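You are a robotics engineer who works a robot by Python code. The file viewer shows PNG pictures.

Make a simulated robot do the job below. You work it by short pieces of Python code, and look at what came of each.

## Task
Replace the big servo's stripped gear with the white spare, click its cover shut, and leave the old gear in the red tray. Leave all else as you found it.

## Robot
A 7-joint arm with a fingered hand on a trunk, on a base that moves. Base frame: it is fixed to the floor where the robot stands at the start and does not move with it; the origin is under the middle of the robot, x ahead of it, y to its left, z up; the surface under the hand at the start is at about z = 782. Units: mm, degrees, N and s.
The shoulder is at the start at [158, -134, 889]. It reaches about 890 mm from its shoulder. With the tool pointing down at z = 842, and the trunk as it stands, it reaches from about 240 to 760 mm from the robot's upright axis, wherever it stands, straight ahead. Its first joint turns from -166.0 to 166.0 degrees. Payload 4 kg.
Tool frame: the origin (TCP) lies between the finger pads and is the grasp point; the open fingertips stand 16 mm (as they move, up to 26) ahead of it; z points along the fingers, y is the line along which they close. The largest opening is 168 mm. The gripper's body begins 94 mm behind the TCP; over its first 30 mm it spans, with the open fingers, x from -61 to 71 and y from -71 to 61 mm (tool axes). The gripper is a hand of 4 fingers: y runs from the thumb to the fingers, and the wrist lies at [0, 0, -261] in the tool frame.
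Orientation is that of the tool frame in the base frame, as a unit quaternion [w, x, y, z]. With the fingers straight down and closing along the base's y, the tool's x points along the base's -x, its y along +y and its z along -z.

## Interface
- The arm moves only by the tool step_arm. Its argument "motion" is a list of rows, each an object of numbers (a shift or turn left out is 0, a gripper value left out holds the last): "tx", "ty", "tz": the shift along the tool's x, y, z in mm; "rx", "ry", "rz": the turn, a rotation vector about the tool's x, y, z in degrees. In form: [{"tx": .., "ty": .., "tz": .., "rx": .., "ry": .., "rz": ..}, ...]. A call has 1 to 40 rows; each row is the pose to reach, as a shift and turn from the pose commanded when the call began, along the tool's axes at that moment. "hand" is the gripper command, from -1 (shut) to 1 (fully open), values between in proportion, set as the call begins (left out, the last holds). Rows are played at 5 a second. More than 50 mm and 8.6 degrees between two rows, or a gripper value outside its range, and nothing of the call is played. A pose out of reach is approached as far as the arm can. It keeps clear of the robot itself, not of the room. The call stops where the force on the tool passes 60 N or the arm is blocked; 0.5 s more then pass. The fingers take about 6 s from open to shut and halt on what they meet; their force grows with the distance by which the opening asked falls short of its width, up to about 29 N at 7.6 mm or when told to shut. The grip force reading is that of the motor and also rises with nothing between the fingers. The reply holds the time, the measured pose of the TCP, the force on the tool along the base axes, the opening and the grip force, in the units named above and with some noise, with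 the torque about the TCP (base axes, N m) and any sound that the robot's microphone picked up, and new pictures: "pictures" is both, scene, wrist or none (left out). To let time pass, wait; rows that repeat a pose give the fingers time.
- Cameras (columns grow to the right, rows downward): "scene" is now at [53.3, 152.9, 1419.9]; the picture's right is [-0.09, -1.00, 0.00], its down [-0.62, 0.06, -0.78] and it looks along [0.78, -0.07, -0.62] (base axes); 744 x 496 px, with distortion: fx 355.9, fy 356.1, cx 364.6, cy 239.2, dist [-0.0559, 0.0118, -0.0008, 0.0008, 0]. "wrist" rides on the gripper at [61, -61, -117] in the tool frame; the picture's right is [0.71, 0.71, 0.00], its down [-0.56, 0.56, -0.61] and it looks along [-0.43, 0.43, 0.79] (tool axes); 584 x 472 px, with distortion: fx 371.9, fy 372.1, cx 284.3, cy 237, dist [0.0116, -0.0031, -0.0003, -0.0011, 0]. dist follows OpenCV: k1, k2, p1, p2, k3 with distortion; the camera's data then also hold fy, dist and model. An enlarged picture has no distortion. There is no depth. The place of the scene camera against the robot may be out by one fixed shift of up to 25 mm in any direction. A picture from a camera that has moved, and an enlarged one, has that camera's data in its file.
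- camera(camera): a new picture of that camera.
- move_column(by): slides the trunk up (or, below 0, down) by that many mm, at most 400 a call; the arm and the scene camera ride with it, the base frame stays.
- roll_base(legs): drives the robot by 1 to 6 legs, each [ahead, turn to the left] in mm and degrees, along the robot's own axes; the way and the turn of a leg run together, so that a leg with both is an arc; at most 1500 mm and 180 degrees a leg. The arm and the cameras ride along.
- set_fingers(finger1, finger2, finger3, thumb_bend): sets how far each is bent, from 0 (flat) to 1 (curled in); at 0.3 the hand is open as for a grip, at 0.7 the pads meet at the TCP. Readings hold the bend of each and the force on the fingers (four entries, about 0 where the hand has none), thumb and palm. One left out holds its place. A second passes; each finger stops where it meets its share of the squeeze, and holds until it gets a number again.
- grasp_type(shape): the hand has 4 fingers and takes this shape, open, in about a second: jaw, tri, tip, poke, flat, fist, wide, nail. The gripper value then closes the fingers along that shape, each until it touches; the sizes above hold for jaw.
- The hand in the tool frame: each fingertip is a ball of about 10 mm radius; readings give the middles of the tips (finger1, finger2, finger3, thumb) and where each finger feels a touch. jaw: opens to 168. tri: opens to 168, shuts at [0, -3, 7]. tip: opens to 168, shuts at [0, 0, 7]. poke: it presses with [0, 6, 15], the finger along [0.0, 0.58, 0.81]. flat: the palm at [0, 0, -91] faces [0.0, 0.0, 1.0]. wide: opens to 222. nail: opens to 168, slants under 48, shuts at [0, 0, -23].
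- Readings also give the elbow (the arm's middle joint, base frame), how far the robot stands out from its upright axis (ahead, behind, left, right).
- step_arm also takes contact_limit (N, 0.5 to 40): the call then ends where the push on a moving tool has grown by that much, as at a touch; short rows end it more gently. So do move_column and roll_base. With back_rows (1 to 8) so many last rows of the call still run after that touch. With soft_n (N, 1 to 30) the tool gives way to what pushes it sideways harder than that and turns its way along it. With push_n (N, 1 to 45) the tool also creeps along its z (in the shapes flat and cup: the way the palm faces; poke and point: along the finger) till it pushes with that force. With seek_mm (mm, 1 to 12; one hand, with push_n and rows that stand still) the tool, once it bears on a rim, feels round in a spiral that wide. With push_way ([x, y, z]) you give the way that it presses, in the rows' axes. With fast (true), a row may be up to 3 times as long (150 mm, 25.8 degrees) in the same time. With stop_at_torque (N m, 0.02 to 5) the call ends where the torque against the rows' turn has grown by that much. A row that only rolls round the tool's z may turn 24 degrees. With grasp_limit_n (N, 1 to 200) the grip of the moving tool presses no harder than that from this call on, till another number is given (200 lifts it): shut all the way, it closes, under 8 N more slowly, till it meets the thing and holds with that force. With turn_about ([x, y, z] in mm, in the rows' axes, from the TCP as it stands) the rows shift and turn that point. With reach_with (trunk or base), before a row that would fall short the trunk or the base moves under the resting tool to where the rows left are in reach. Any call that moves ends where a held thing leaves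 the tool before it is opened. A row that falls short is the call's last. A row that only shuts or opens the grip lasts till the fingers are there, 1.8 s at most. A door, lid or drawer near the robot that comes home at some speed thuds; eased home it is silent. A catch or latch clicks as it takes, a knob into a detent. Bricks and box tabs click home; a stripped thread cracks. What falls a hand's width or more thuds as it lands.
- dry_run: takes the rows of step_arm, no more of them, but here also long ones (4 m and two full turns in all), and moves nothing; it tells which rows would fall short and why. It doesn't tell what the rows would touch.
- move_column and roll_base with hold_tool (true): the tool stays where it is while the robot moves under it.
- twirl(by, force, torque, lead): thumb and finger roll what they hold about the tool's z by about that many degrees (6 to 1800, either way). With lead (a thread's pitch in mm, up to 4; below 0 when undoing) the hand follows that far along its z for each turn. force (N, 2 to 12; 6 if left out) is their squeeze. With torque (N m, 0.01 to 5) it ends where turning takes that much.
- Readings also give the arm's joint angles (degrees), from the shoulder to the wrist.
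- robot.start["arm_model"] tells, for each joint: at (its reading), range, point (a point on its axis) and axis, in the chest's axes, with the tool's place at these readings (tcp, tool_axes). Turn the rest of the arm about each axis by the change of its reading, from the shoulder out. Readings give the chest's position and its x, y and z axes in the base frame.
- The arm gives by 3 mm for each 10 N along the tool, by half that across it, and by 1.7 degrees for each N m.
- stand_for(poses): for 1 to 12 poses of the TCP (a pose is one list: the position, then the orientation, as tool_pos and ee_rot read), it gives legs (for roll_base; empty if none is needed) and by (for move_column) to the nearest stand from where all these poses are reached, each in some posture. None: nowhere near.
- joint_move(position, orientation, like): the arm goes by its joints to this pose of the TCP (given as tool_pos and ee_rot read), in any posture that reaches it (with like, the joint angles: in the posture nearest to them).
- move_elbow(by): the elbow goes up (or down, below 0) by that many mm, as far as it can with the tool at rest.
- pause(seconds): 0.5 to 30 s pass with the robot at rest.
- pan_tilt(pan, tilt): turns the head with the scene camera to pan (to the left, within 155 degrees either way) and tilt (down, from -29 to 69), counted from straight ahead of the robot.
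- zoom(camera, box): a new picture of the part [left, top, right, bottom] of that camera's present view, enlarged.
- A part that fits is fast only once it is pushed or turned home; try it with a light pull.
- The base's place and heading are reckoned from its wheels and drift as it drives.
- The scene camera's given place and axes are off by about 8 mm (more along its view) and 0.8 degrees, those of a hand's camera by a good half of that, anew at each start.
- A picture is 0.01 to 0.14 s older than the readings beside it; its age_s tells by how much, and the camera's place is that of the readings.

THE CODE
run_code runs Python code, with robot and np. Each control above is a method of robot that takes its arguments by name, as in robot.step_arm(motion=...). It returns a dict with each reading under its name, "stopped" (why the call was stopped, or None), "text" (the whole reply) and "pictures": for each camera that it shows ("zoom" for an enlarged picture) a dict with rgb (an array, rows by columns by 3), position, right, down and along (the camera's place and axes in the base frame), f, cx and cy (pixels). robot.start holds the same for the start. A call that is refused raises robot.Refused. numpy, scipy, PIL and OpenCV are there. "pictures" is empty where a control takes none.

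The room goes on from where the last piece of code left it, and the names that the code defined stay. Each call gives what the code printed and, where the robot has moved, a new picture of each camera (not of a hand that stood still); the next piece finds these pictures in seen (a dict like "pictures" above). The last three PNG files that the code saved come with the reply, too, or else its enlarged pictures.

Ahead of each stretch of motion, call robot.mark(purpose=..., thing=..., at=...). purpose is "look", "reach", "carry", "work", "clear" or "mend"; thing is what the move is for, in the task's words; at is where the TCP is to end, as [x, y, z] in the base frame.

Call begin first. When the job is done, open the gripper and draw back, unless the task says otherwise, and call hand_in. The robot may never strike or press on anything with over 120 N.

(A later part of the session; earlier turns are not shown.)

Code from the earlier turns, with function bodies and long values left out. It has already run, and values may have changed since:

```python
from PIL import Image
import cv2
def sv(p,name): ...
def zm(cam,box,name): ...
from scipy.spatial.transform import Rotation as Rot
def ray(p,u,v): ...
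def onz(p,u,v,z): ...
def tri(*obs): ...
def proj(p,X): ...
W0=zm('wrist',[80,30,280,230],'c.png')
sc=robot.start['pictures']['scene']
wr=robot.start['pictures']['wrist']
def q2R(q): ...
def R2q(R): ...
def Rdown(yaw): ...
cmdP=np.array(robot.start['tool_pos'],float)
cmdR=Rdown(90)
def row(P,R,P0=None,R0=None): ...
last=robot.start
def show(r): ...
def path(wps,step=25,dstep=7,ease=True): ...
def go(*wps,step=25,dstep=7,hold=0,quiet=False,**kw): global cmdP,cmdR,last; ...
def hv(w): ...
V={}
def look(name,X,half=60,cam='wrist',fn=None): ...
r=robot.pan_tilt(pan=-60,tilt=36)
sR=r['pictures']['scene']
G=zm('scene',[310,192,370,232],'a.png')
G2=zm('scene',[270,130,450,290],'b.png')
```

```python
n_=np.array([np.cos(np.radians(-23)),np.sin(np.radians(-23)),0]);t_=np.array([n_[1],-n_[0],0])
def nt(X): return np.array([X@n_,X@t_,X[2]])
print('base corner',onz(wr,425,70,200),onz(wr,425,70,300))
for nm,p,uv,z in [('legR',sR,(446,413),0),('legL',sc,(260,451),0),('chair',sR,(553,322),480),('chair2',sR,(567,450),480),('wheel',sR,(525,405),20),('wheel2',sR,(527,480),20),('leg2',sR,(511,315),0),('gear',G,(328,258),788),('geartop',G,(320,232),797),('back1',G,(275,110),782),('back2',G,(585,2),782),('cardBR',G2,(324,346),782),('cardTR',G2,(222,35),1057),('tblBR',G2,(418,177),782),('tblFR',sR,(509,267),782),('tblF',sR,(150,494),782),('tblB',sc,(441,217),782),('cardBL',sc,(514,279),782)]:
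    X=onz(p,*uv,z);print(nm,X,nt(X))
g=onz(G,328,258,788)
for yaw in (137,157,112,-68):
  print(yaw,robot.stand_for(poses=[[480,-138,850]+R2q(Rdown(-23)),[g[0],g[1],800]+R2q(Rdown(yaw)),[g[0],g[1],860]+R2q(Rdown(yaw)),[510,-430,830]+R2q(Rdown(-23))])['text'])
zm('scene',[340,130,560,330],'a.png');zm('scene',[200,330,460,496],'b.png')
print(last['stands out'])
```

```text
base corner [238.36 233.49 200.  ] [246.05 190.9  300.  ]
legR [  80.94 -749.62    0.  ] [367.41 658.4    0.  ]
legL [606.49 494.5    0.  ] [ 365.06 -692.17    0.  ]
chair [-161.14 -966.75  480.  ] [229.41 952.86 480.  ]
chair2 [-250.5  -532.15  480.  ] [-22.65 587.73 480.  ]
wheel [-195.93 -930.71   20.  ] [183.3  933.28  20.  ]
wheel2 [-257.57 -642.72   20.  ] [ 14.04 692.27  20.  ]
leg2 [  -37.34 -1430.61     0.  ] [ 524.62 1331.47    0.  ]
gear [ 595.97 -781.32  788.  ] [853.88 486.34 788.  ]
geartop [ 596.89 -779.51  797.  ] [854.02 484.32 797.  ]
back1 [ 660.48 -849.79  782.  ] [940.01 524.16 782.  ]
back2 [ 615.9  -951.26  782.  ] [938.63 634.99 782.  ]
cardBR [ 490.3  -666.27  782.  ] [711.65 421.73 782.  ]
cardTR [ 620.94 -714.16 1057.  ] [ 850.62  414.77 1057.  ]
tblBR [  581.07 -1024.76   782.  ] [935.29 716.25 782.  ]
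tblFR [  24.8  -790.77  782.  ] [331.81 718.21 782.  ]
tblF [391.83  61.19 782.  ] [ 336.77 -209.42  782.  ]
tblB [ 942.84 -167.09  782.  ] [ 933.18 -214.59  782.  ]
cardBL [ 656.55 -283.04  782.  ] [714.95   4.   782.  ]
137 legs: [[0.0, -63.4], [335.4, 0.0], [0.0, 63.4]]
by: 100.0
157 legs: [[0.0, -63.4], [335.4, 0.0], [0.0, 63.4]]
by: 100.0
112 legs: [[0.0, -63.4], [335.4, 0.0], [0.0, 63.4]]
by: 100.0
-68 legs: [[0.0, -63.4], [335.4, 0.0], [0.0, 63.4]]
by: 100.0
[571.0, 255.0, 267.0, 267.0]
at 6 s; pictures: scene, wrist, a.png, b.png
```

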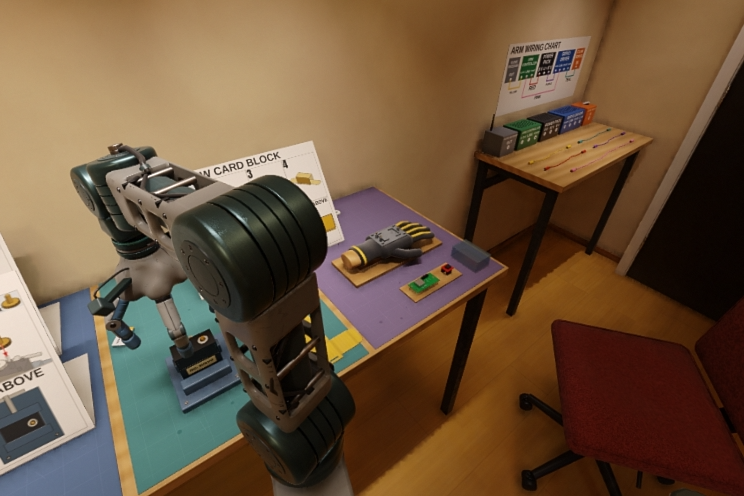

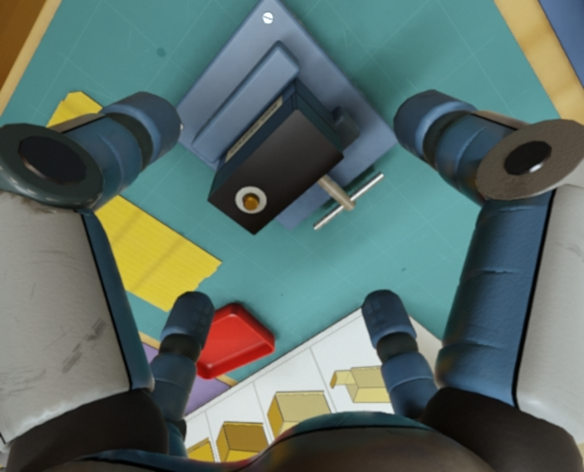

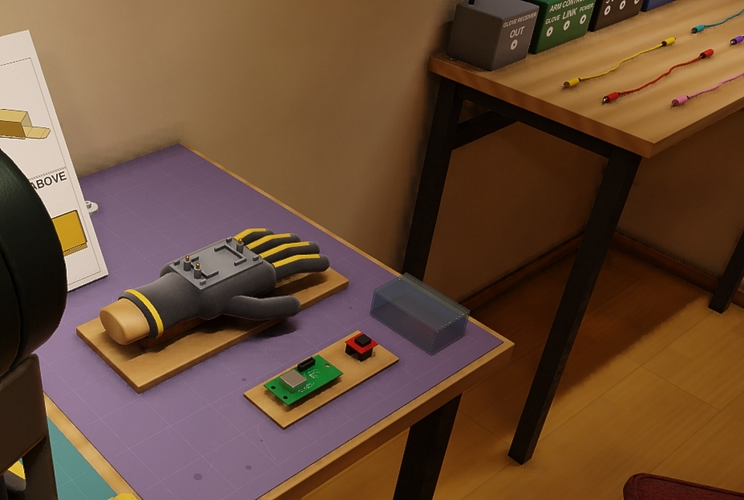

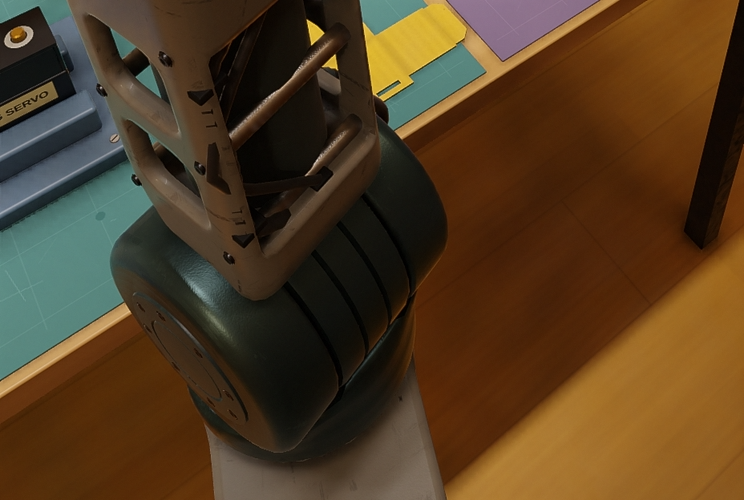

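```python
Za=robot.zoom(camera='scene',box=[340,130,560,330])['pictures']['zoom']
for uv in [(470,312),(583,252)]: print('wall',nt(onz(Za,*uv,0)))
for i in range(4):
    r=robot.camera(camera='wrist');p=r['pictures']['wrist'];print(r.get('tool_pos'),r.get('ee_rot'),p['position'],p['along'].tolist())
for k in V: 
    z=V[k];R=q2R(z['tq']);print(k,z['tp'],z['tq'],R.inv().apply(z['position']-z['tp']),R.inv().apply(z['along']).tolist(),R.inv().apply(z['right']).tolist(),z['f'])
obs={'FL':{'w0':(411,384),'w1':(398,251),'w2':(316,189)},'FR':{'w0':(245,116),'w1':(125,240),'w2':(127,380)},'BR':{'w0':(109,177),'w1':(130,358),'w2':(226,454)},'BL':{'w0':(290,429),'w1':(385,367),'w2':(414,290)},
'ring':{'w0':(221,218.5),'w1':(192,304.5),'w2':(219.5,379.5)},'shaft':{'w0':(214,225),'w1':(191.5,312),'w2':(218,386.5)},'scrL':{'w0':(567,240),'w1':(420,46),'w2':(254.5,2)},'scrR':{'w1':(116,32)},'barL':{'w0':(175,368),'w1':(346,404),'w2':(494,327)},'labL':{'w0':(416,288),'w1':(349,176.5),'w2':(283,162)},'labR':{'w0':(321,88),'w1':(178,169.5),'w2':(171,279)}}
for k,o in obs.items():
    if len(o)>1:
        X,e=tri(*[(V[v],*uv) for v,uv in o.items()]);print(k,X,nt(X),e)
Image.fromarray(np.zeros((8,8,3),np.uint8)).save('a.png')
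```

```text
wall [ 909.9  1669.75    0.  ]
wall [ 887.14 2158.18    0.  ]
None None [ 447.3  -60.  1061.2] [0.2282, -0.5666, -0.7919]
None None [ 447.3  -60.  1061.2] [0.2282, -0.5666, -0.7919]
None None [ 447.3  -60.  1061.2] [0.2282, -0.5666, -0.7919]
None None [ 447.3  -60.  1061.2] [0.2282, -0.5666, -0.7919]
w0 [ 372.6 -103.7 1024.8] [-0.001, 0.0, 1.0, 0.0] [  62.23  -63.   -114.58] [-0.4361755292244707, 0.4357, 0.7873292244707755] [0.7076991846008154, 0.7065, 0.0011153991846008153] 1212.5
w1 [ 433.3 -125.1 1000. ] [-0.001, 0.538, 0.843, -0.002] [  61.47  -62.02 -115.95] [-0.4328836833990269, 0.4338772022341809, 0.7900799073690776] [0.7094735397931001, 0.7047753326174033, 0.0018349025795472034] 987.9
w2 [ 478.6 -138.9  943.4] [-0.003, 0.835, 0.55, -0.001] [  60.44  -59.58 -115.64] [-0.4347749246550336, 0.43547165008727307, 0.7882454610471774] [0.7075890985111053, 0.7066402503663473, -6.50417360600555e-05] 777.0
FL [ 469.11 -105.8   897.37] [473.16 -85.91 897.37] [5.91, 1.32, 5.18]
FR [ 444.81 -169.05  892.37] [475.5  -18.19 892.37] [6.41, 1.77, 4.9]
BR [ 475.81 -181.64  894.13] [508.96 -18.72 894.13] [5.85, 2.39, 3.81]
BL [ 498.08 -118.08  900.62] [504.62 -85.92 900.62] [5.17, 1.36, 4.0]
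ring [ 466.52 -159.71  894.44] [491.84 -35.27 894.44] [5.7, 1.94, 4.13]
shaft [ 466.67 -159.85  897.76] [492.03 -35.2  897.76] [5.41, 1.85, 3.82]
scrL [445.59 -86.74 826.91] [444.05 -94.26 826.91] [7.76, 0.99, 6.79]
barL [ 545.13 -140.96  845.99] [556.87 -83.25 845.99] [4.88, 1.45, 3.53]
labL [ 464.25 -113.7   862.55] [471.77 -76.73 862.55] [4.59, 3.11, 5.04]
labR [ 448.05 -159.91  849.25] [474.92 -27.88 849.25] [6.43, 1.8, 4.91]
at 6 s; pictures: a.png
```

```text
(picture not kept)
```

```python
from scipy.optimize import least_squares
# nominal mount
al=np.array([-0.4348,0.4348,0.7886]);al/=np.linalg.norm(al);ri=np.array([1,1,0])/2**.5;dn=np.cross(al,ri)
Mn=np.c_[ri,dn,al];mn=np.array([61,-61,-117.])
def camR(p):
    return Rot.from_matrix(np.c_[p['right'],p['down'],p['along']]).as_matrix()
def toolpose(p):
    R=camR(p)@Mn.T;return np.array(p['position'])-R@mn,R
def cor(p,m=None):
    m=MC if m is None else m
    P,R=toolpose(p);Rc=R@Rot.from_rotvec(np.radians(m[3:6])).as_matrix()@Mn
    q=dict(p);q['position']=P+R@(mn+m[:3]);q['right'],q['down'],q['along']=Rc.T;return q
V['W0']=W0;V['wr']=wr;V['w2f']=robot.camera(camera='wrist')['pictures']['wrist']
obs['scrR']['W0']=(341,73);obs['scrL']['W0']=(457,300.5);obs['scrL']['w2f']=(267.5,17.5)
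obs['spot']={'W0':(470,93),'w2':(33,75)}
obs['barR']={'w1':(164,397),'w2':(353,439)}
def BA(obs,m0=np.zeros(6),zfix={'spot':782},sig=(5,1.)):
    keys=[k for k in obs if len(obs[k])>1]
    X0=[tri(*[(cor(V[v],m0),*uv) for v,uv in obs[k].items()])[0] for k in keys]
    def res(x):
        m=x[:6];X=x[6:].reshape(-1,3);cs={v:cor(V[v],m) for v in {v for k in keys for v in obs[k]}};r=[]
        for k,Xi in zip(keys,X):
            for v,uv in obs[k].items():
                r+=list((proj(cs[v],Xi)-uv)/cs[v]['f']*np.linalg.norm(Xi-cs[v]['position'])/0.4)
            if k in zfix: r.append((Xi[2]-zfix[k])/1.)
        return np.r_[r,m[:3]/sig[0],m[3:]/sig[1]]
    s=least_squares(res,np.r_[m0,np.ravel(X0)],loss='soft_l1')
    cov=np.linalg.inv(s.jac.T@s.jac)
    print('mount',s.x[:6],'+-',np.sqrt(np.diag(cov))[:6],'rms',np.sqrt(np.mean(s.fun**2)))
    return s.x[:6],dict(zip(keys,s.x[6:].reshape(-1,3)))
MC,PT=BA(obs)
for k,X in PT.items(): print(k,X,nt(X),tri(*[(cor(V[v]),*uv) for v,uv in obs[k].items()])[1])
for k in ('w0','w1','w2'):
    P,R=toolpose(V[k]);print(k,P,V[k]['cmdP'],np.degrees((Rot.from_matrix(R)*V[k]['cmdR'].inv()).as_rotvec()))
def overlay_tips(p,tips,fn,scale=2,m=None):
    q=cor(p,m);P,R=toolpose(p);im=cv2.resize(p['rgb'],None,fx=scale,fy=scale,interpolation=cv2.INTER_CUBIC).copy()
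    for t in tips:
        X=P+R@np.array(t);d=X-q['position'];dist=np.linalg.norm(d);d/=dist;a=np.cross(d,[0,0,1]);a/=np.linalg.norm(a);b=np.cross(d,a)
        pts=np.array([proj(q,X+9.5*(a*np.cos(s)+b*np.sin(s))) for s in np.linspace(0,6.283,40)])
        cv2.polylines(im,[np.int32((pts+.5)*scale-.5)],True,(255,255,0),1)
    Image.fromarray(im).save(fn)
overlay_tips(V['w2f'],[[66.9,0,7],[0,66.9,7],[-66.9,0,7],[0,-66.9,7]],'a.png')
overlay_tips(wr,[[93.1,0,7],[0,93.1,7],[-93.1,0,7],[0,-93.1,7]],'b.png')
```

```text
mount [ 3.67 -4.89 -3.96  0.59  0.79  1.41] +- [1.96 1.54 1.82 0.19 0.3  0.46] rms 1.7481244806008336
FL [ 471.83 -108.3   876.84] [476.64 -84.67 876.84] [0.35, 0.54, 0.24]
FR [ 441.8  -176.3   875.64] [475.57 -10.34 875.64] [0.39, 0.05, 0.34]
BR [ 475.76 -191.44  875.81] [512.74  -9.68 875.81] [0.59, 0.58, 0.11]
BL [ 504.88 -123.07  877.83] [512.83 -83.99 877.83] [0.24, 0.29, 0.15]
ring [ 466.28 -167.22  876.19] [494.55 -28.26 876.19] [0.09, 0.22, 0.14]
shaft [ 466.42 -167.42  879.98] [494.76 -28.14 879.98] [0.2, 0.21, 0.37]
scrL [445.55 -85.6  798.97] [443.58 -95.29 798.97] [0.1, 0.18, 0.52, 0.11, 0.4]
scrR [ 407.15 -172.94  798.79] [442.36   0.1  798.79] [0.09, 0.09]
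barL [ 559.14 -150.09  811.86] [573.34 -80.32 811.86] [0.23, 0.33, 0.26]
labL [ 466.58 -117.32  832.98] [475.33 -74.31 832.98] [3.27, 3.5, 1.0]
labR [ 445.84 -166.5   826.38] [475.45 -20.94 826.38] [0.29, 0.34, 0.32]
spot [ 384.06 -133.29  781.89] [405.61 -27.37 781.89] [0.05, 0.05]
barR [ 531.45 -213.57  811.37] [572.65 -11.07 811.37] [0.02, 0.02]
w0 [ 371.57 -105.57 1022.55] [ 372.6 -103.7 1024.8] [ 0.04 -0.01  0.05]
w1 [ 431.92 -124.93  998.74] [ 432. -124. 1000.] [-0.18  0.39  0.1 ]
w2 [ 479.76 -140.01  942.08] [ 480. -138.  945.] [ 0.19  0.27 -0.22]
at 6 s; pictures: a.png, b.png
```

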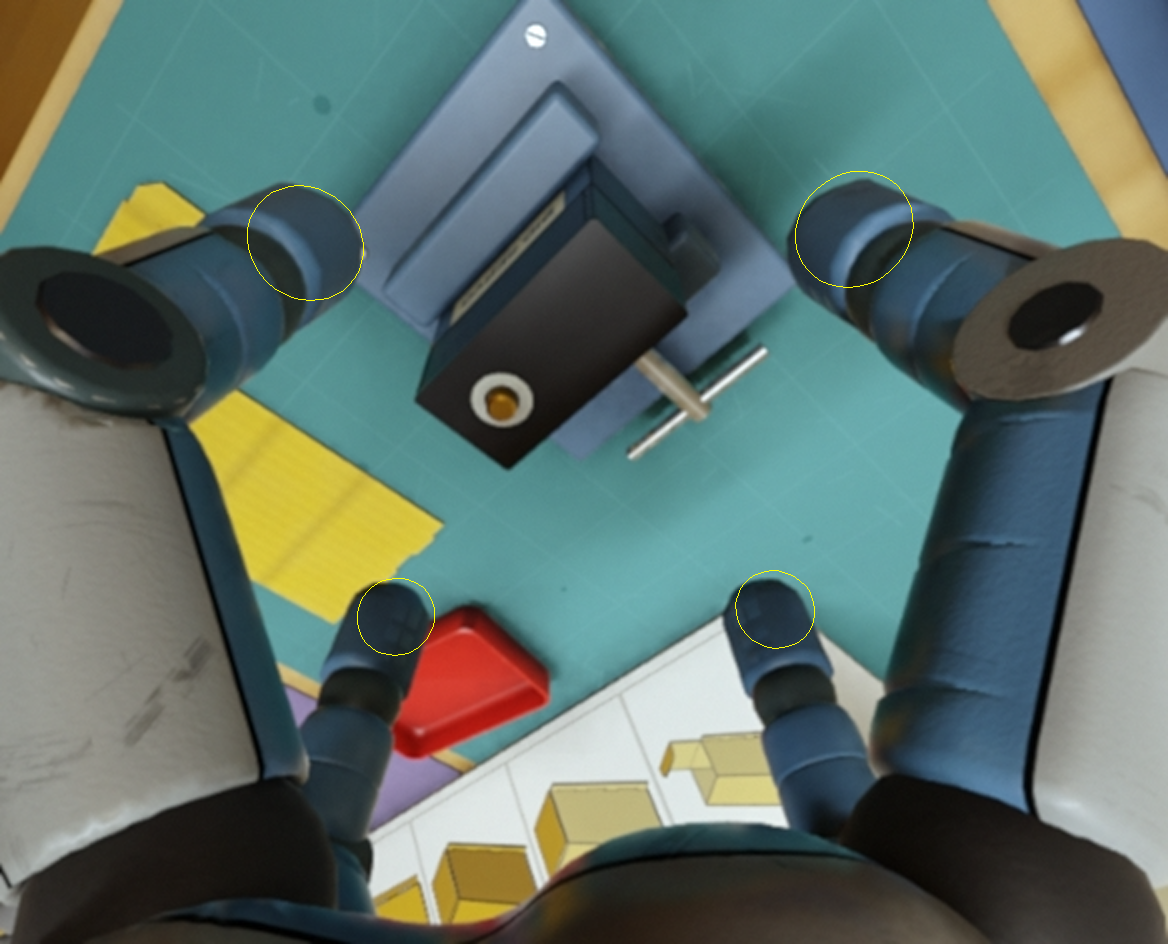

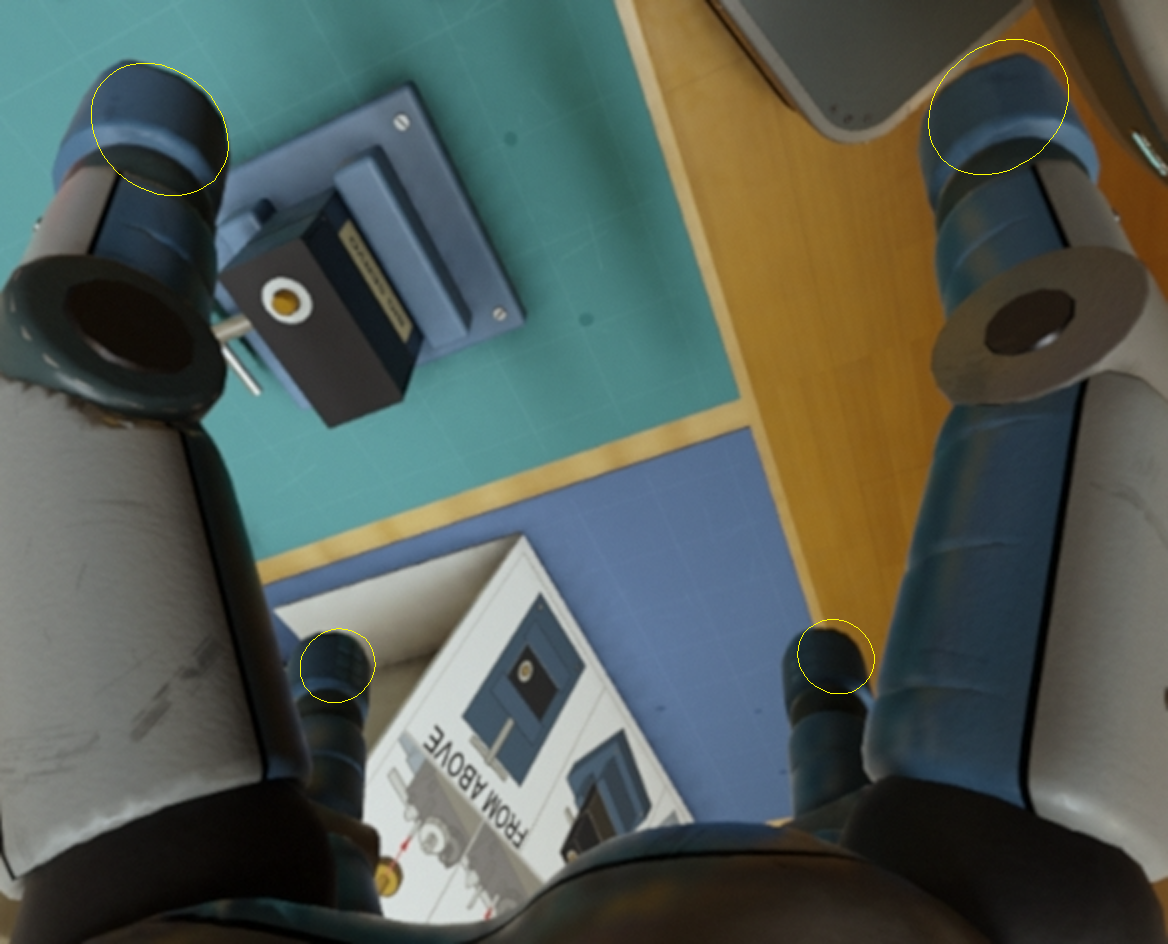

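```python
obs.pop('labL')
tipobs=[('w2f',[0,-66.9,7],(304,238)),('w2f',[66.9,0,7],(850,238)),('w2f',[-66.9,0,7],(390,620)),('w2f',[0,66.9,7],(765,617)),
('wr',[0,-93.1,7],(158,128)),('wr',[93.1,0,7],(993,118)),('wr',[-93.1,0,7],(332,668)),('wr',[0,93.1,7],(822,665))]
tipobs=[(v,np.array(t,float),(np.array(uv)+.5)/2-.5,0.7) for v,t,uv in tipobs]
def BA(obs,m0=np.zeros(6),zfix={'spot':782},sig=(5,.7)):
    keys=[k for k in obs if len(obs[k])>1]
    X0=[tri(*[(cor(V[v],m0),*uv) for v,uv in obs[k].items()])[0] for k in keys]
    vs={v for k in keys for v in obs[k]}|{t[0] for t in tipobs}
    def res(x):
        m=x[:6];X=x[6:].reshape(-1,3);cs={v:cor(V[v],m) for v in vs};r=[]
        for k,Xi in zip(keys,X):
            for v,uv in obs[k].items():
                r+=list((proj(cs[v],Xi)-uv)/cs[v]['f']*np.linalg.norm(Xi-cs[v]['position'])/0.4)
            if k in zfix: r.append((Xi[2]-zfix[k])/2.)
        for v,t,uv,s in tipobs:
            P,R=toolpose(V[v]);Xi=P+R@t;r+=list((proj(cs[v],Xi)-uv)/cs[v]['f']*np.linalg.norm(Xi-cs[v]['position'])/s)
        return np.r_[r,m[:3]/sig[0],m[3:]/sig[1]]
    s=least_squares(res,np.r_[m0,np.ravel(X0)],loss='soft_l1')
    cov=np.linalg.inv(s.jac.T@s.jac)
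    print('mount',s.x[:6],'+-',np.sqrt(np.diag(cov))[:6],'rms',np.sqrt(np.mean(s.fun**2)))
    return s.x[:6],dict(zip(keys,s.x[6:].reshape(-1,3)))
obs['seamFL']={'w0':(429,319),'w1':(386,208),'w2':(312,154)}
MC,PT=BA(obs)
for k,X in PT.items(): print(k,X,nt(X),tri(*[(cor(V[v]),*uv) for v,uv in obs[k].items()])[1])
Cc=np.mean([PT[k] for k in ('FL','FR','BR','BL')],0);print(Cc,nt(Cc))
overlay_tips(V['w2f'],[[66.9,0,7],[0,66.9,7],[-66.9,0,7],[0,-66.9,7]],'a.png')
```

```text
mount [ 4.86 -5.05 -2.91  0.7   0.52  0.92] +- [0.59 0.54 0.46 0.1  0.11 0.18] rms 0.8120465975838334
FL [ 471.82 -107.5   875.73] [476.31 -85.4  875.73] [0.46, 0.8, 0.47]
FR [ 442.3  -175.91  874.36] [475.87 -10.89 874.36] [0.47, 0.15, 0.6]
BR [ 476.56 -190.84  874.76] [513.24 -10.53 874.76] [0.6, 0.43, 0.23]
BL [ 505.02 -121.95  876.65] [512.52 -85.07 876.65] [0.09, 0.25, 0.28]
ring [ 466.76 -166.59  875.04] [494.74 -29.03 875.04] [0.16, 0.2, 0.14]
shaft [ 466.91 -166.77  878.77] [494.96 -28.92 878.77] [0.15, 0.03, 0.14]
scrL [445.09 -85.29 798.36] [443.03 -95.4  798.36] [0.15, 0.36, 0.58, 0.11, 0.33]
scrR [ 407.19 -172.86  798.98] [442.36   0.02 798.98] [0.24, 0.24]
barL [ 559.17 -148.67  811.48] [572.81 -81.63 811.48] [0.25, 0.32, 0.11]
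labR [ 446.16 -166.14  825.43] [475.61 -21.39 825.43] [0.41, 0.49, 0.25]
spot [ 384.09 -133.55  781.57] [405.74 -27.14 781.57] [0.03, 0.03]
barR [ 532.39 -212.83  810.04] [573.23 -12.11 810.04] [0.02, 0.02]
seamFL [ 472.14 -108.57  843.23] [477.03 -84.54 843.23] [0.44, 0.41, 0.04]
[ 473.92 -149.05  875.37] [494.49 -47.97 875.37]
at 6 s; pictures: a.png
```

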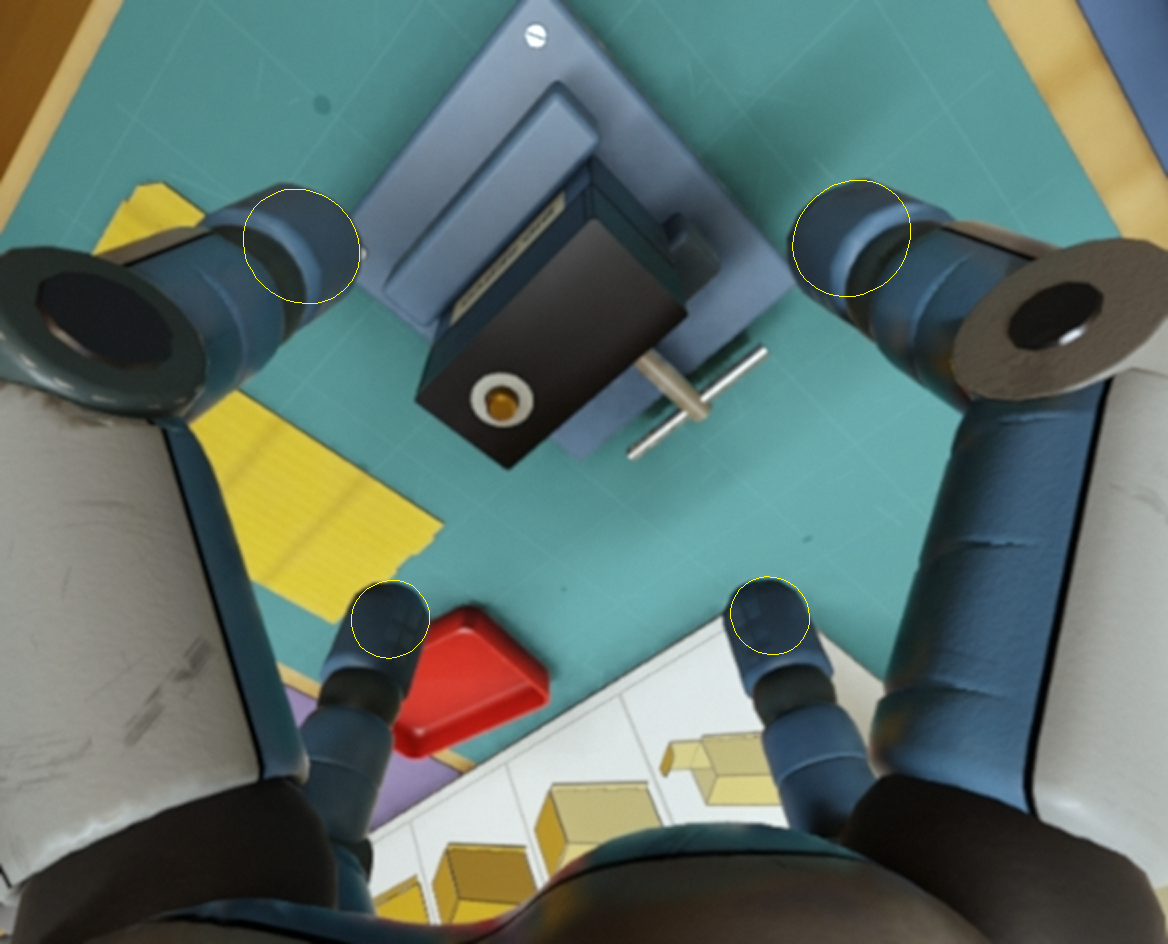

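```python
cmdP=cmdP+np.array([-0.5,-1.6,-2.1])
def W(n,t,z): return n*n_+t*t_+np.array([0,0,z])
RS=Rdown(-23)
def tp(pr=True):
    p=robot.camera(camera='wrist')['pictures']['wrist'];P,R=toolpose(p)
    if pr: print('  camTCP nt',nt(P),'read nt',nt(np.array(last['tool_pos'])),'cmd nt',nt(cmdP),'rot err (tool)',np.degrees((cmdR.inv()*Rot.from_matrix(R)).as_rotvec()))
    return P,R
CG=W(494.5,-48,868)
robot.mark(purpose='reach',thing="big servo's cover",at=list(CG))
go((CG+[0,0,40],RS),(CG,RS),step=16,hand=hv(92));tp()
look('w3',W(494.5,-48,860),200)
go((CG,RS),hand=-1,hold=1);tp()
look('w4',W(494.5,-48,860),200)
```

```text
t 7.8 pos [473.1, -148.1, 868.6] rot [ 0.22  0.29 -0.  ] F [0.2, -0.7, 0.0] M [-0.02, 0.03, -0.01] w 92.6 g 0.2 ff [0.0, 0.0, 0.0, 0.1, 0.0, 0.1] stop None
  tips [[56.5, 0.0, 6.9], [0.4, 55.8, 6.9], [-55.3, -1.1, 7.0], [-0.3, -55.8, 5.6]] cmd [ 473.94 -149.03  868.  ]
  > joints allow a turn about the tool's z of: [170.0, -190.0]
  camTCP nt [492.95 -48.25 867.79] read nt [493.36 -48.53 868.6 ] cmd nt [494.5 -48.  868. ] rot err (tool) [0.28 0.2  0.01]
t 11.1 pos [472.9, -147.9, 868.1] rot [ 0.29  0.19 -0.  ] F [-0.8, 0.0, 0.1] M [0.0, 0.0, 0.01] w 44.9 g 29.0 ff [26.5, 25.4, 26.0, 0.1, 29.2, 0.0] stop None
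  tips [[44.7, -0.6, 6.7], [0.0, 24.8, 6.0], [-43.5, -0.7, 6.3], [0.2, -24.8, 5.9]] cmd [ 473.94 -149.03  868.  ]
  > mean force: [-0.35, 0.19, 0.19]
  > touch: [[38.4, 0.0, 5.9], [0.6, 19.2, 5.6], [-37.1, 0.6, 5.9], [0.3, -19.3, 5.5]]
  > joints allow a turn about the tool's z of: [170.0, -190.0]
  camTCP nt [494.74 -48.84 866.31] read nt [493.1  -48.63 868.1 ] cmd nt [494.5 -48.  868. ] rot err (tool) [ 0.23  0.23 -0.02]
at 11 s; pictures: scene, wrist, w3.png, w4.png
```

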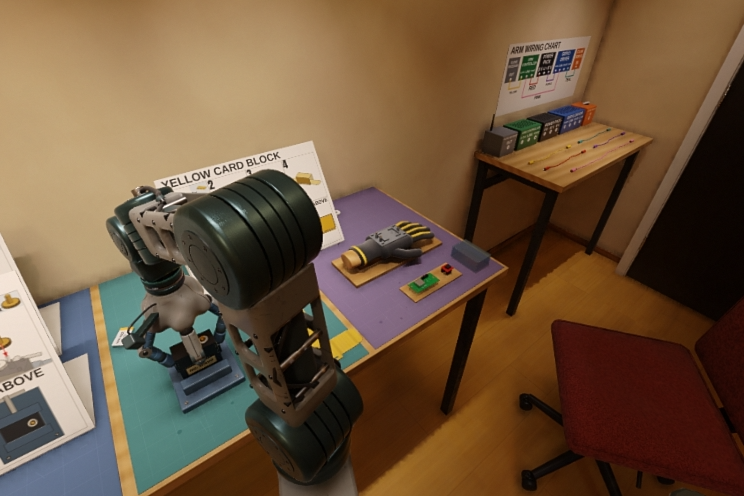

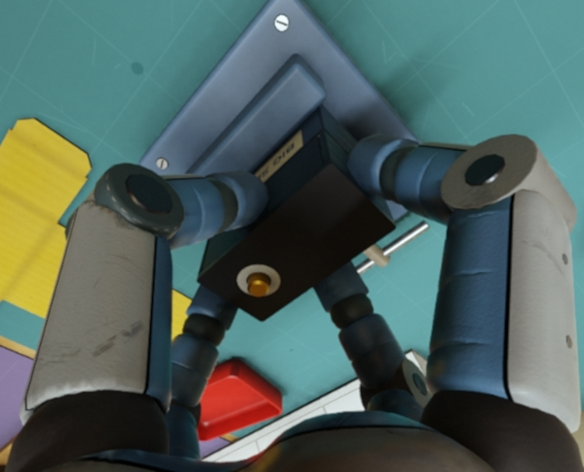

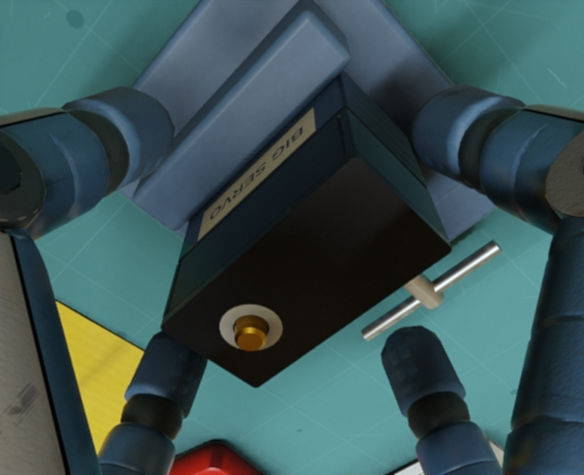

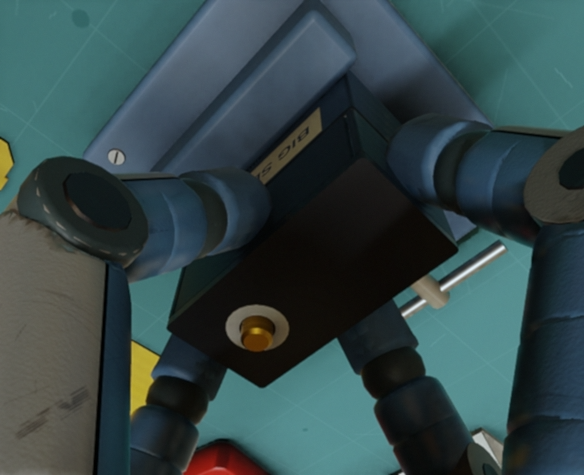

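```python
robot.mark(purpose='work',thing="big servo's cover",at=list(CG+[0,0,50]))
rows=[row(CG+[0,0,h],RS) for h in (2,4,6,8,10,13,17,22,28,35,43,50)]
r=robot.step_arm(motion=rows);last=r
cmdP=CG+[0,0,50] if not r['stopped'] else np.array(r['tool_pos'])
show(r);tp()
look('w5',W(494.5,-48,860),160)
look('s5',W(494.5,-48,860),45,'scene')
```

```text
t 14.8 pos [475.1, -147.7, 919.0] rot [ 0.13  0.22 -0.  ] F [-0.3, -0.6, -1.3] M [-0.01, 0.01, 0.01] w 45.0 g 28.9 ff [27.5, 26.9, 26.9, 0.1, 28.8, 0.0] stop None
  tips [[44.7, -0.6, 6.7], [0.0, 24.8, 6.0], [-43.5, -0.7, 6.3], [0.2, -24.8, 5.9]] cmd [ 473.94 -149.03  918.  ]
  > touch: [[39.2, -0.1, 5.5], [0.0, 19.1, 6.0], [-38.4, 0.0, 6.1], [-0.4, -18.8, 5.8]]
  > joints allow a turn about the tool's z of: [170.0, -190.0]
  > heard: pop
  camTCP nt [494.45 -47.62 918.98] read nt [495.04 -49.68 919.  ] cmd nt [494.5 -48.  918. ] rot err (tool) [ 0.23  0.07 -0.  ]
at 15 s; pictures: scene, wrist, w5.png, s5.png
```

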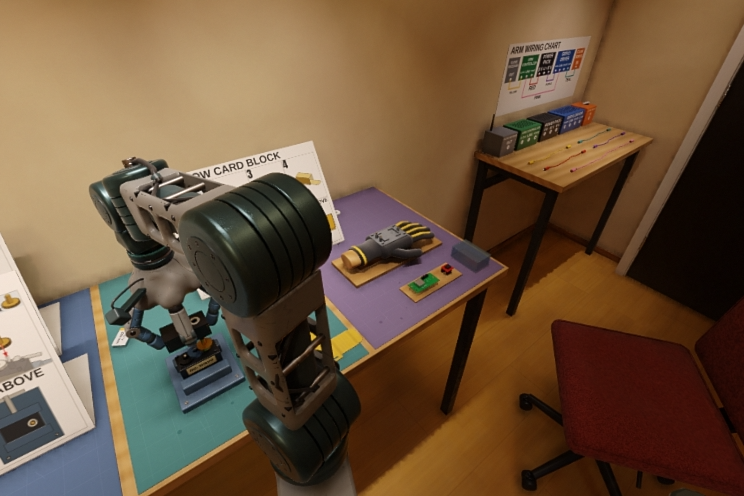

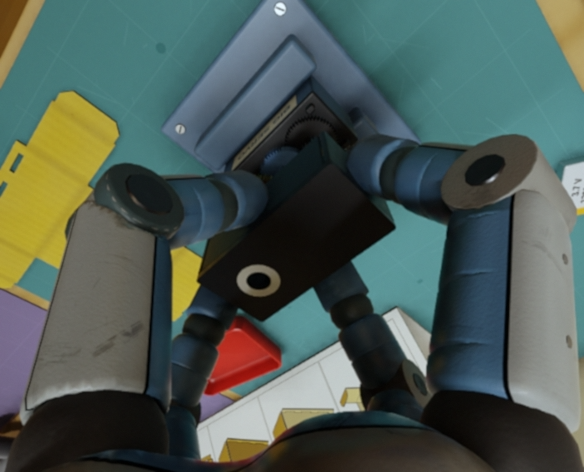

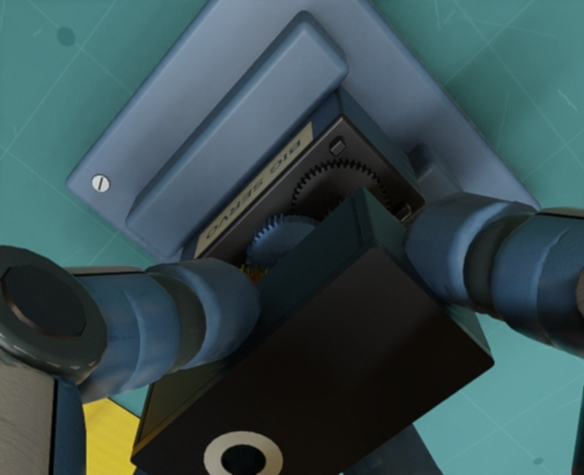

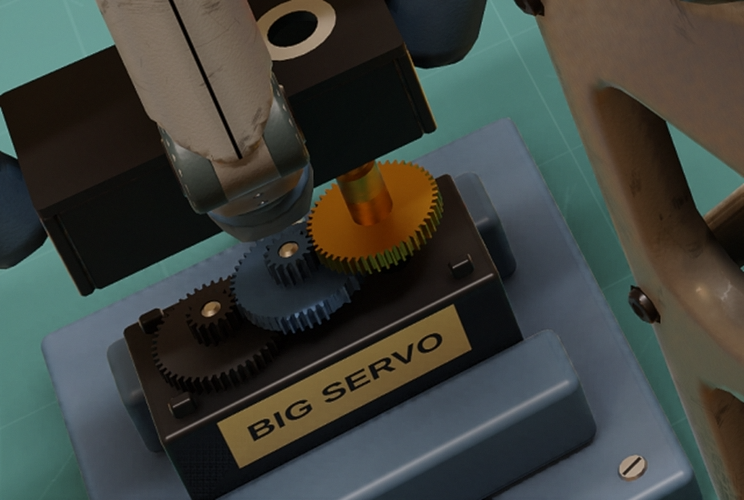

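```python
V['cov_held']=robot.camera(camera='wrist')['pictures']['wrist']
V['cov_heldz']=robot.zoom(camera='wrist',box=[170,120,420,330])['pictures']['zoom']
CP=W(400,-170,806)
robot.mark(purpose='carry',thing="big servo's cover",at=list(CP))
go((W(455,-100,922),RS),(W(415,-152,890),RS),(CP+[0,0,40],RS),(CP+[0,0,10],RS),step=24);tp()
go((CP+[0,0,-4],RS),step=2,contact_limit=3);tp()
look('w6',CP,200)
look('s6',W(494.5,-48,860),36,'scene')
```

```text
t 17.6 pos [434.1, 0.4, 817.0] rot [ 0.03  0.16 -0.  ] F [-0.6, 0.3, -0.8] M [0.03, 0.0, 0.02] w 44.9 g 29.3 ff [27.8, 26.9, 26.8, 0.0, 28.7, 0.1] stop None
  tips [[44.7, -0.6, 6.7], [0.0, 24.8, 6.0], [-43.5, -0.7, 6.3], [0.2, -24.8, 5.9]] cmd [434.63   0.19 816.  ]
  > touch: [[39.7, -0.2, 6.7], [0.3, 18.6, 6.2], [-37.7, -0.4, 6.2], [0.0, -18.8, 6.4]]
  > joints allow a turn about the tool's z of: [160.0, -220.0]
  camTCP nt [ 400.14 -169.97  816.92] read nt [ 399.43 -169.98  817.  ] cmd nt [ 400. -170.  816.] rot err (tool) [0.11 0.07 0.02]
t 19.9 pos [434.1, 0.1, 804.1] rot [ 0.1   0.06 -0.  ] F [0.2, 0.4, 0.5] M [0.0, -0.01, 0.03] w 45.3 g 29.3 ff [28.0, 27.0, 27.0, 0.0, 28.5, 0.0] stop stopped in row 8: the force on the tool changed by as much as was asked; the commanded pose now lies on the row's line, as far along as the tool got
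  tips [[44.7, -0.6, 6.7], [0.0, 24.8, 6.0], [-43.5, -0.7, 6.3], [0.2, -24.8, 5.9]] cmd [434.1   0.1 804.1]
  > touch: [[39.0, 0.0, 6.1], [0.4, 18.1, 6.2], [-37.7, 0.4, 6.4], [-0.3, -19.3, 5.7]]
  > joints allow a turn about the tool's z of: [150.0, -220.0]
  > stopped in row 8: the force on the tool changed by as much as was asked; the commanded pose now lies on the row's line, as far along as the tool got
  camTCP nt [ 400.44 -169.79  803.27] read nt [ 399.55 -169.71  804.1 ] cmd nt [ 399.55 -169.71  804.1 ] rot err (tool) [ 0.12  0.1  -0.05]
at 20 s; pictures: scene, wrist, w6.png, s6.png
```

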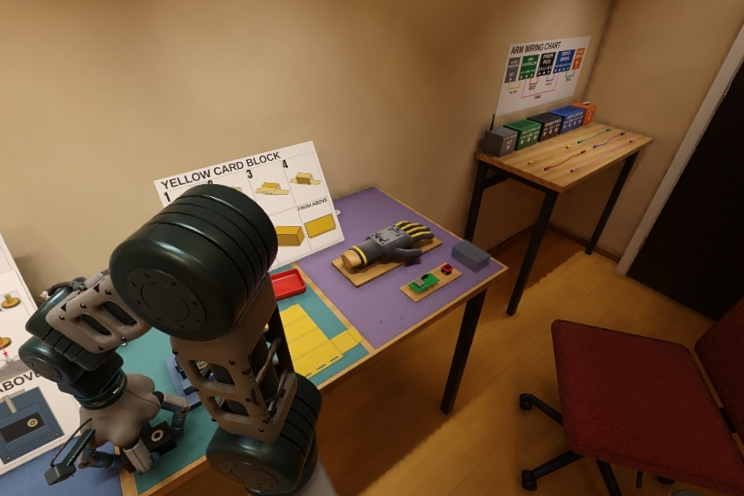

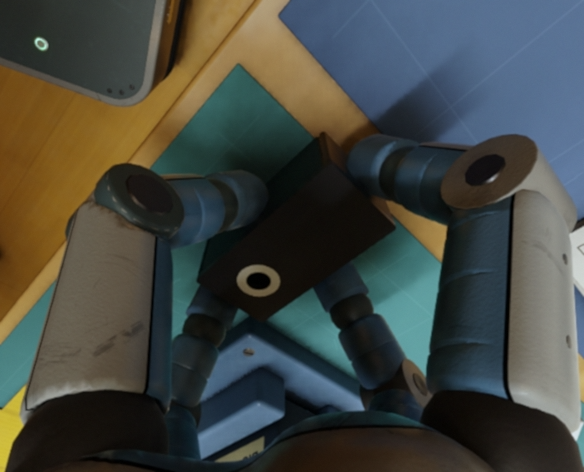

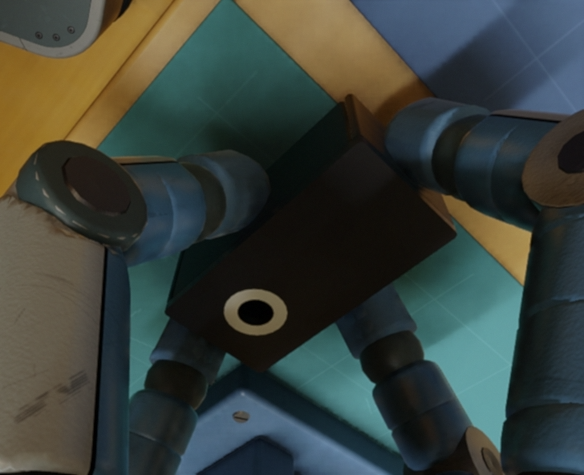

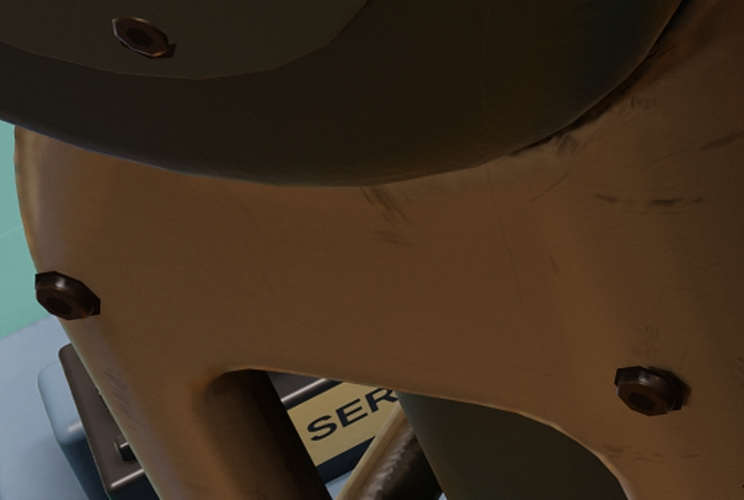

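```python
V['s6f']=robot.camera(camera='scene')['pictures']['scene']
CPt=tp(False)[0];cmdP=W(400,-170,803.3)
robot.mark(purpose='clear',thing="big servo's cover",at=list(CP+[0,0,70]))
go((cmdP,RS),hand=hv(96),hold=1)
look('w7',CP,200)
go((CP+[0,0,70],RS),(W(420,-140,920),RS),(W(480,-60,930),RS),step=28);tp()
robot.mark(purpose='reach',thing="brass output gear",at=list(W(494.5,-29,878)))
r=robot.grasp_type(shape='tip');last=r;show(r);print(r['bend'])
look('w8',W(494.5,-48,855),90)
look('s8',W(494.5,-48,860),36,'scene')
```

```text
t 21.6 pos [434.2, 0.1, 803.9] rot [ 0.03  0.16 -0.  ] F [-0.8, 0.8, 0.5] M [-0.02, -0.01, 0.0] w 96.0 g 0.1 ff [0.0, 0.0, 0.0, 0.0, 0.0, 0.1] stop None
  tips [[57.7, -0.2, 6.7], [0.3, 57.1, 6.6], [-57.8, 0.5, 7.5], [0.0, -56.3, 6.7]] cmd [434.63   0.19 803.3 ]
  > mean force: [0.03, 0.04, 0.33]
  > joints allow a turn about the tool's z of: [150.0, -220.0]
t 24.2 pos [465.6, -131.8, 930.7] rot [ 0.1   0.06 -0.  ] F [0.3, -0.4, -0.6] M [-0.04, 0.01, 0.02] w 95.9 g 0.1 ff [0.0, 0.0, 0.1, 0.0, 0.0, 0.0] stop None
  tips [[57.7, -0.2, 6.7], [0.3, 57.1, 6.6], [-57.8, 0.5, 7.5], [0.0, -56.3, 6.7]] cmd [ 465.29 -132.32  930.  ]
  > joints allow a turn about the tool's z of: [170.0, -200.0]
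  camTCP nt [479.86 -61.59 929.78] read nt [480.09 -60.6  930.7 ] cmd nt [480. -60. 930.] rot err (tool) [0.23 0.17 0.04]
t 25.1 pos [465.6, -131.9, 930.7] rot [ 0.03  0.16 -0.  ] F [-0.2, 0.0, -0.3] M [0.01, 0.01, 0.01] w 167.3 g 0.0 ff [0.0, 0.0, 0.0, 0.0, 0.1, 0.0] stop None
  tips [[118.3, 0.0, -7.8], [-0.3, 92.2, 6.3], [-116.7, -0.1, -7.8], [-0.2, -94.1, 7.2]] cmd [ 465.29 -132.32  930.  ]
[0.11, 0.31, 0.11, 0.3]
at 25 s; pictures: scene, wrist, w7.png, w8.png, s8.png
```

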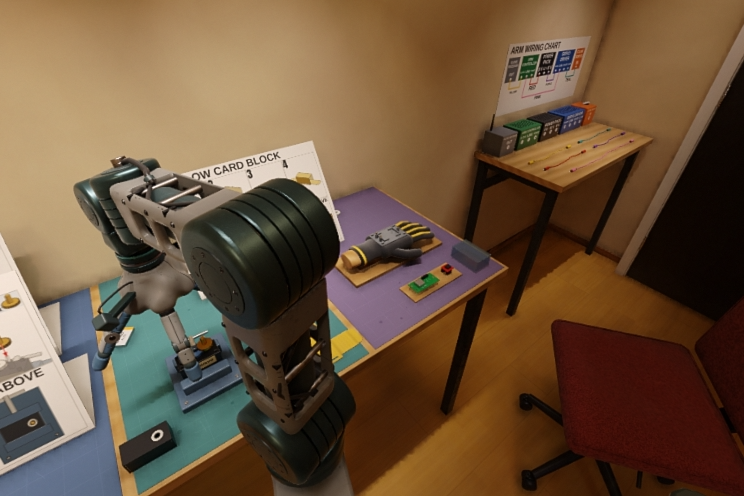

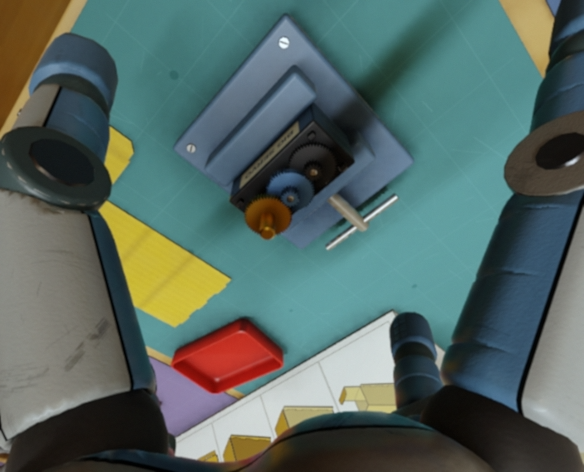

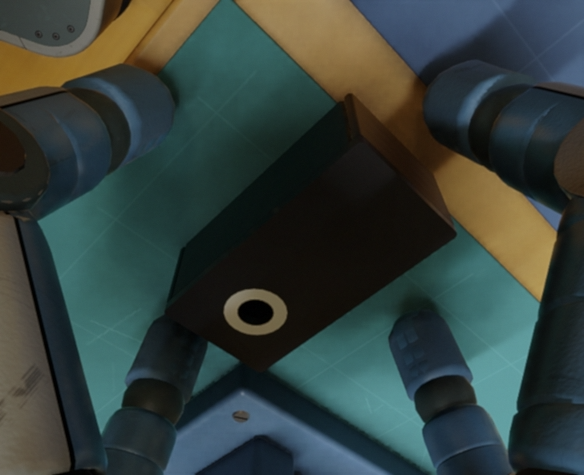

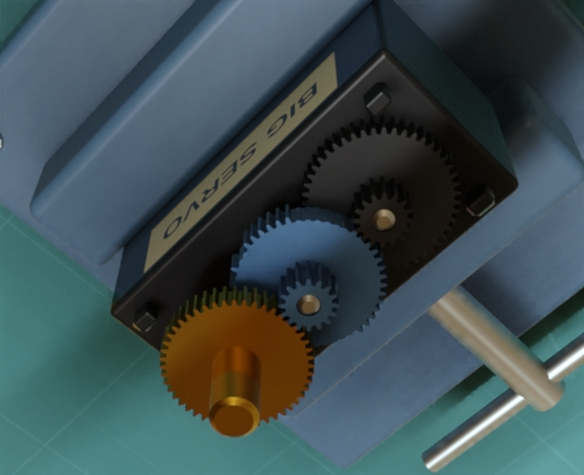

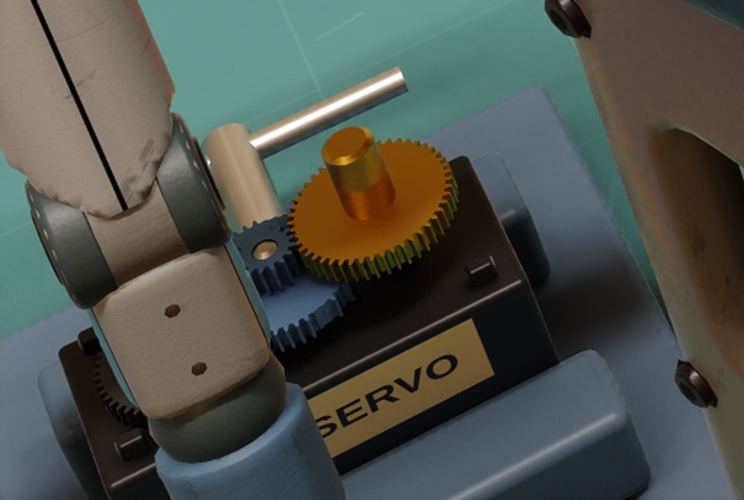

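```python
def onn(p,u,v,n):
    o,d=ray(p,u,v);return o+d*(n-o@n_)/(d@n_)
q=cor(V['w8'])
for k,uv in {'pin1':(385,220),'pin2':(309,305.5),'shaft':(234,419),'goldwheel':(237,365),'bluewheel':(311,288),'blackwheel':(382,201)}.items(): print(k,nt(onn(q,*uv,494.6)))
for k,uv in {'bFL':(385,48),'bFR':(110,309),'bBL':(519,187)}.items(): print(k,nt(onz(q,*uv,843)),nt(onz(q,*uv,841)))
V['w8f']=robot.camera(camera='wrist')['pictures']['wrist']
q=cor(V['w8f'])
for k,uv in {'t1':(246,327),'t2':(285,361),'t3':(217,395),'t4':(171,361)}.items(): print(k,nt(onz(q,*uv,804)))
for k,uv in {'card':(394,311),'y':(231,280),'y2':(133,152)}.items(): print(k,nt(onz(q,*uv,782)))
look('w8b',W(494.5,-45,860),50)
look('w8c',W(494.5,-48,820),150)
```

```text
pin1 [494.6  -67.58 857.03]
pin2 [494.6  -48.35 863.27]
shaft [494.6  -29.34 879.12]
goldwheel [494.6  -29.16 861.9 ]
bluewheel [494.6  -48.95 857.81]
blackwheel [494.6  -67.47 849.38]
bFL [476.38 -85.88 843.  ] [476.98 -85.48 841.  ]
bFR [475.38 -11.56 843.  ] [475.97 -10.44 841.  ]
bBL [513.39 -85.29 843.  ] [514.34 -84.89 841.  ]
t1 [593.17 114.55 804.  ]
t2 [661.11 128.05 804.  ]
t3 [649.68 234.42 804.  ]
t4 [571.12 215.35 804.  ]
card [704.48   7.37 782.  ]
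y [552.54  92.63 782.  ]
y2 [413.45  40.23 782.  ]
at 25 s; pictures: w8b.png, w8c.png
```

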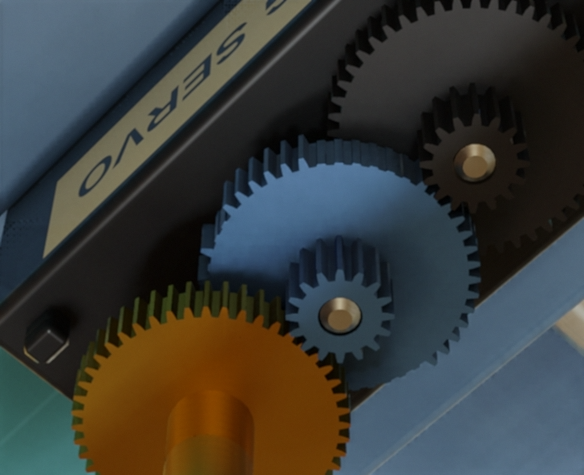

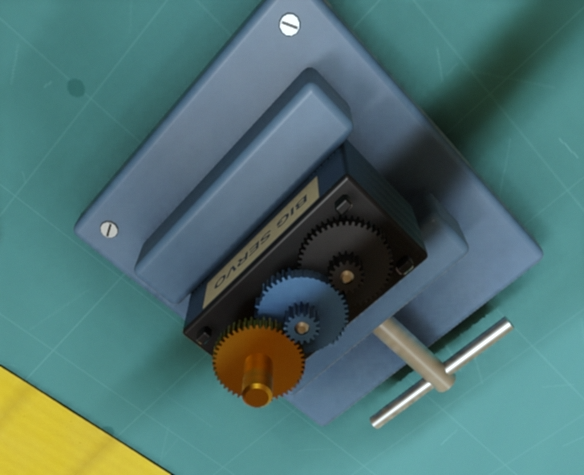

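```python
GG=W(494.6,-29.1,879)
robot.mark(purpose='reach',thing="brass output gear",at=list(GG))
go((GG+[0,0,20],RS),(GG,RS),step=6,hand=hv(24));tp()
look('w9',W(494.5,-35,868),100)
```

```text
t 28.0 pos [466.0, -166.2, 879.6] rot [ 0.03  0.16 -0.  ] F [0.3, -0.3, 0.3] M [-0.06, 0.04, 0.0] w 24.2 g 0.2 ff [0.0, 0.0, 0.0, 0.0, 0.0, 0.0] stop None
  tips [[123.8, -1.2, -13.2], [-0.1, 21.3, 6.2], [-124.2, -0.4, -13.2], [-0.1, -20.7, 7.1]] cmd [ 466.65 -166.47  879.  ]
  > joints allow a turn about the tool's z of: [170.0, -190.0]
  camTCP nt [495.58 -29.9  877.87] read nt [493.89 -29.09 879.6 ] cmd nt [494.6 -29.1 879. ] rot err (tool) [0.06 0.07 0.  ]
at 28 s; pictures: scene, wrist, w9.png
```

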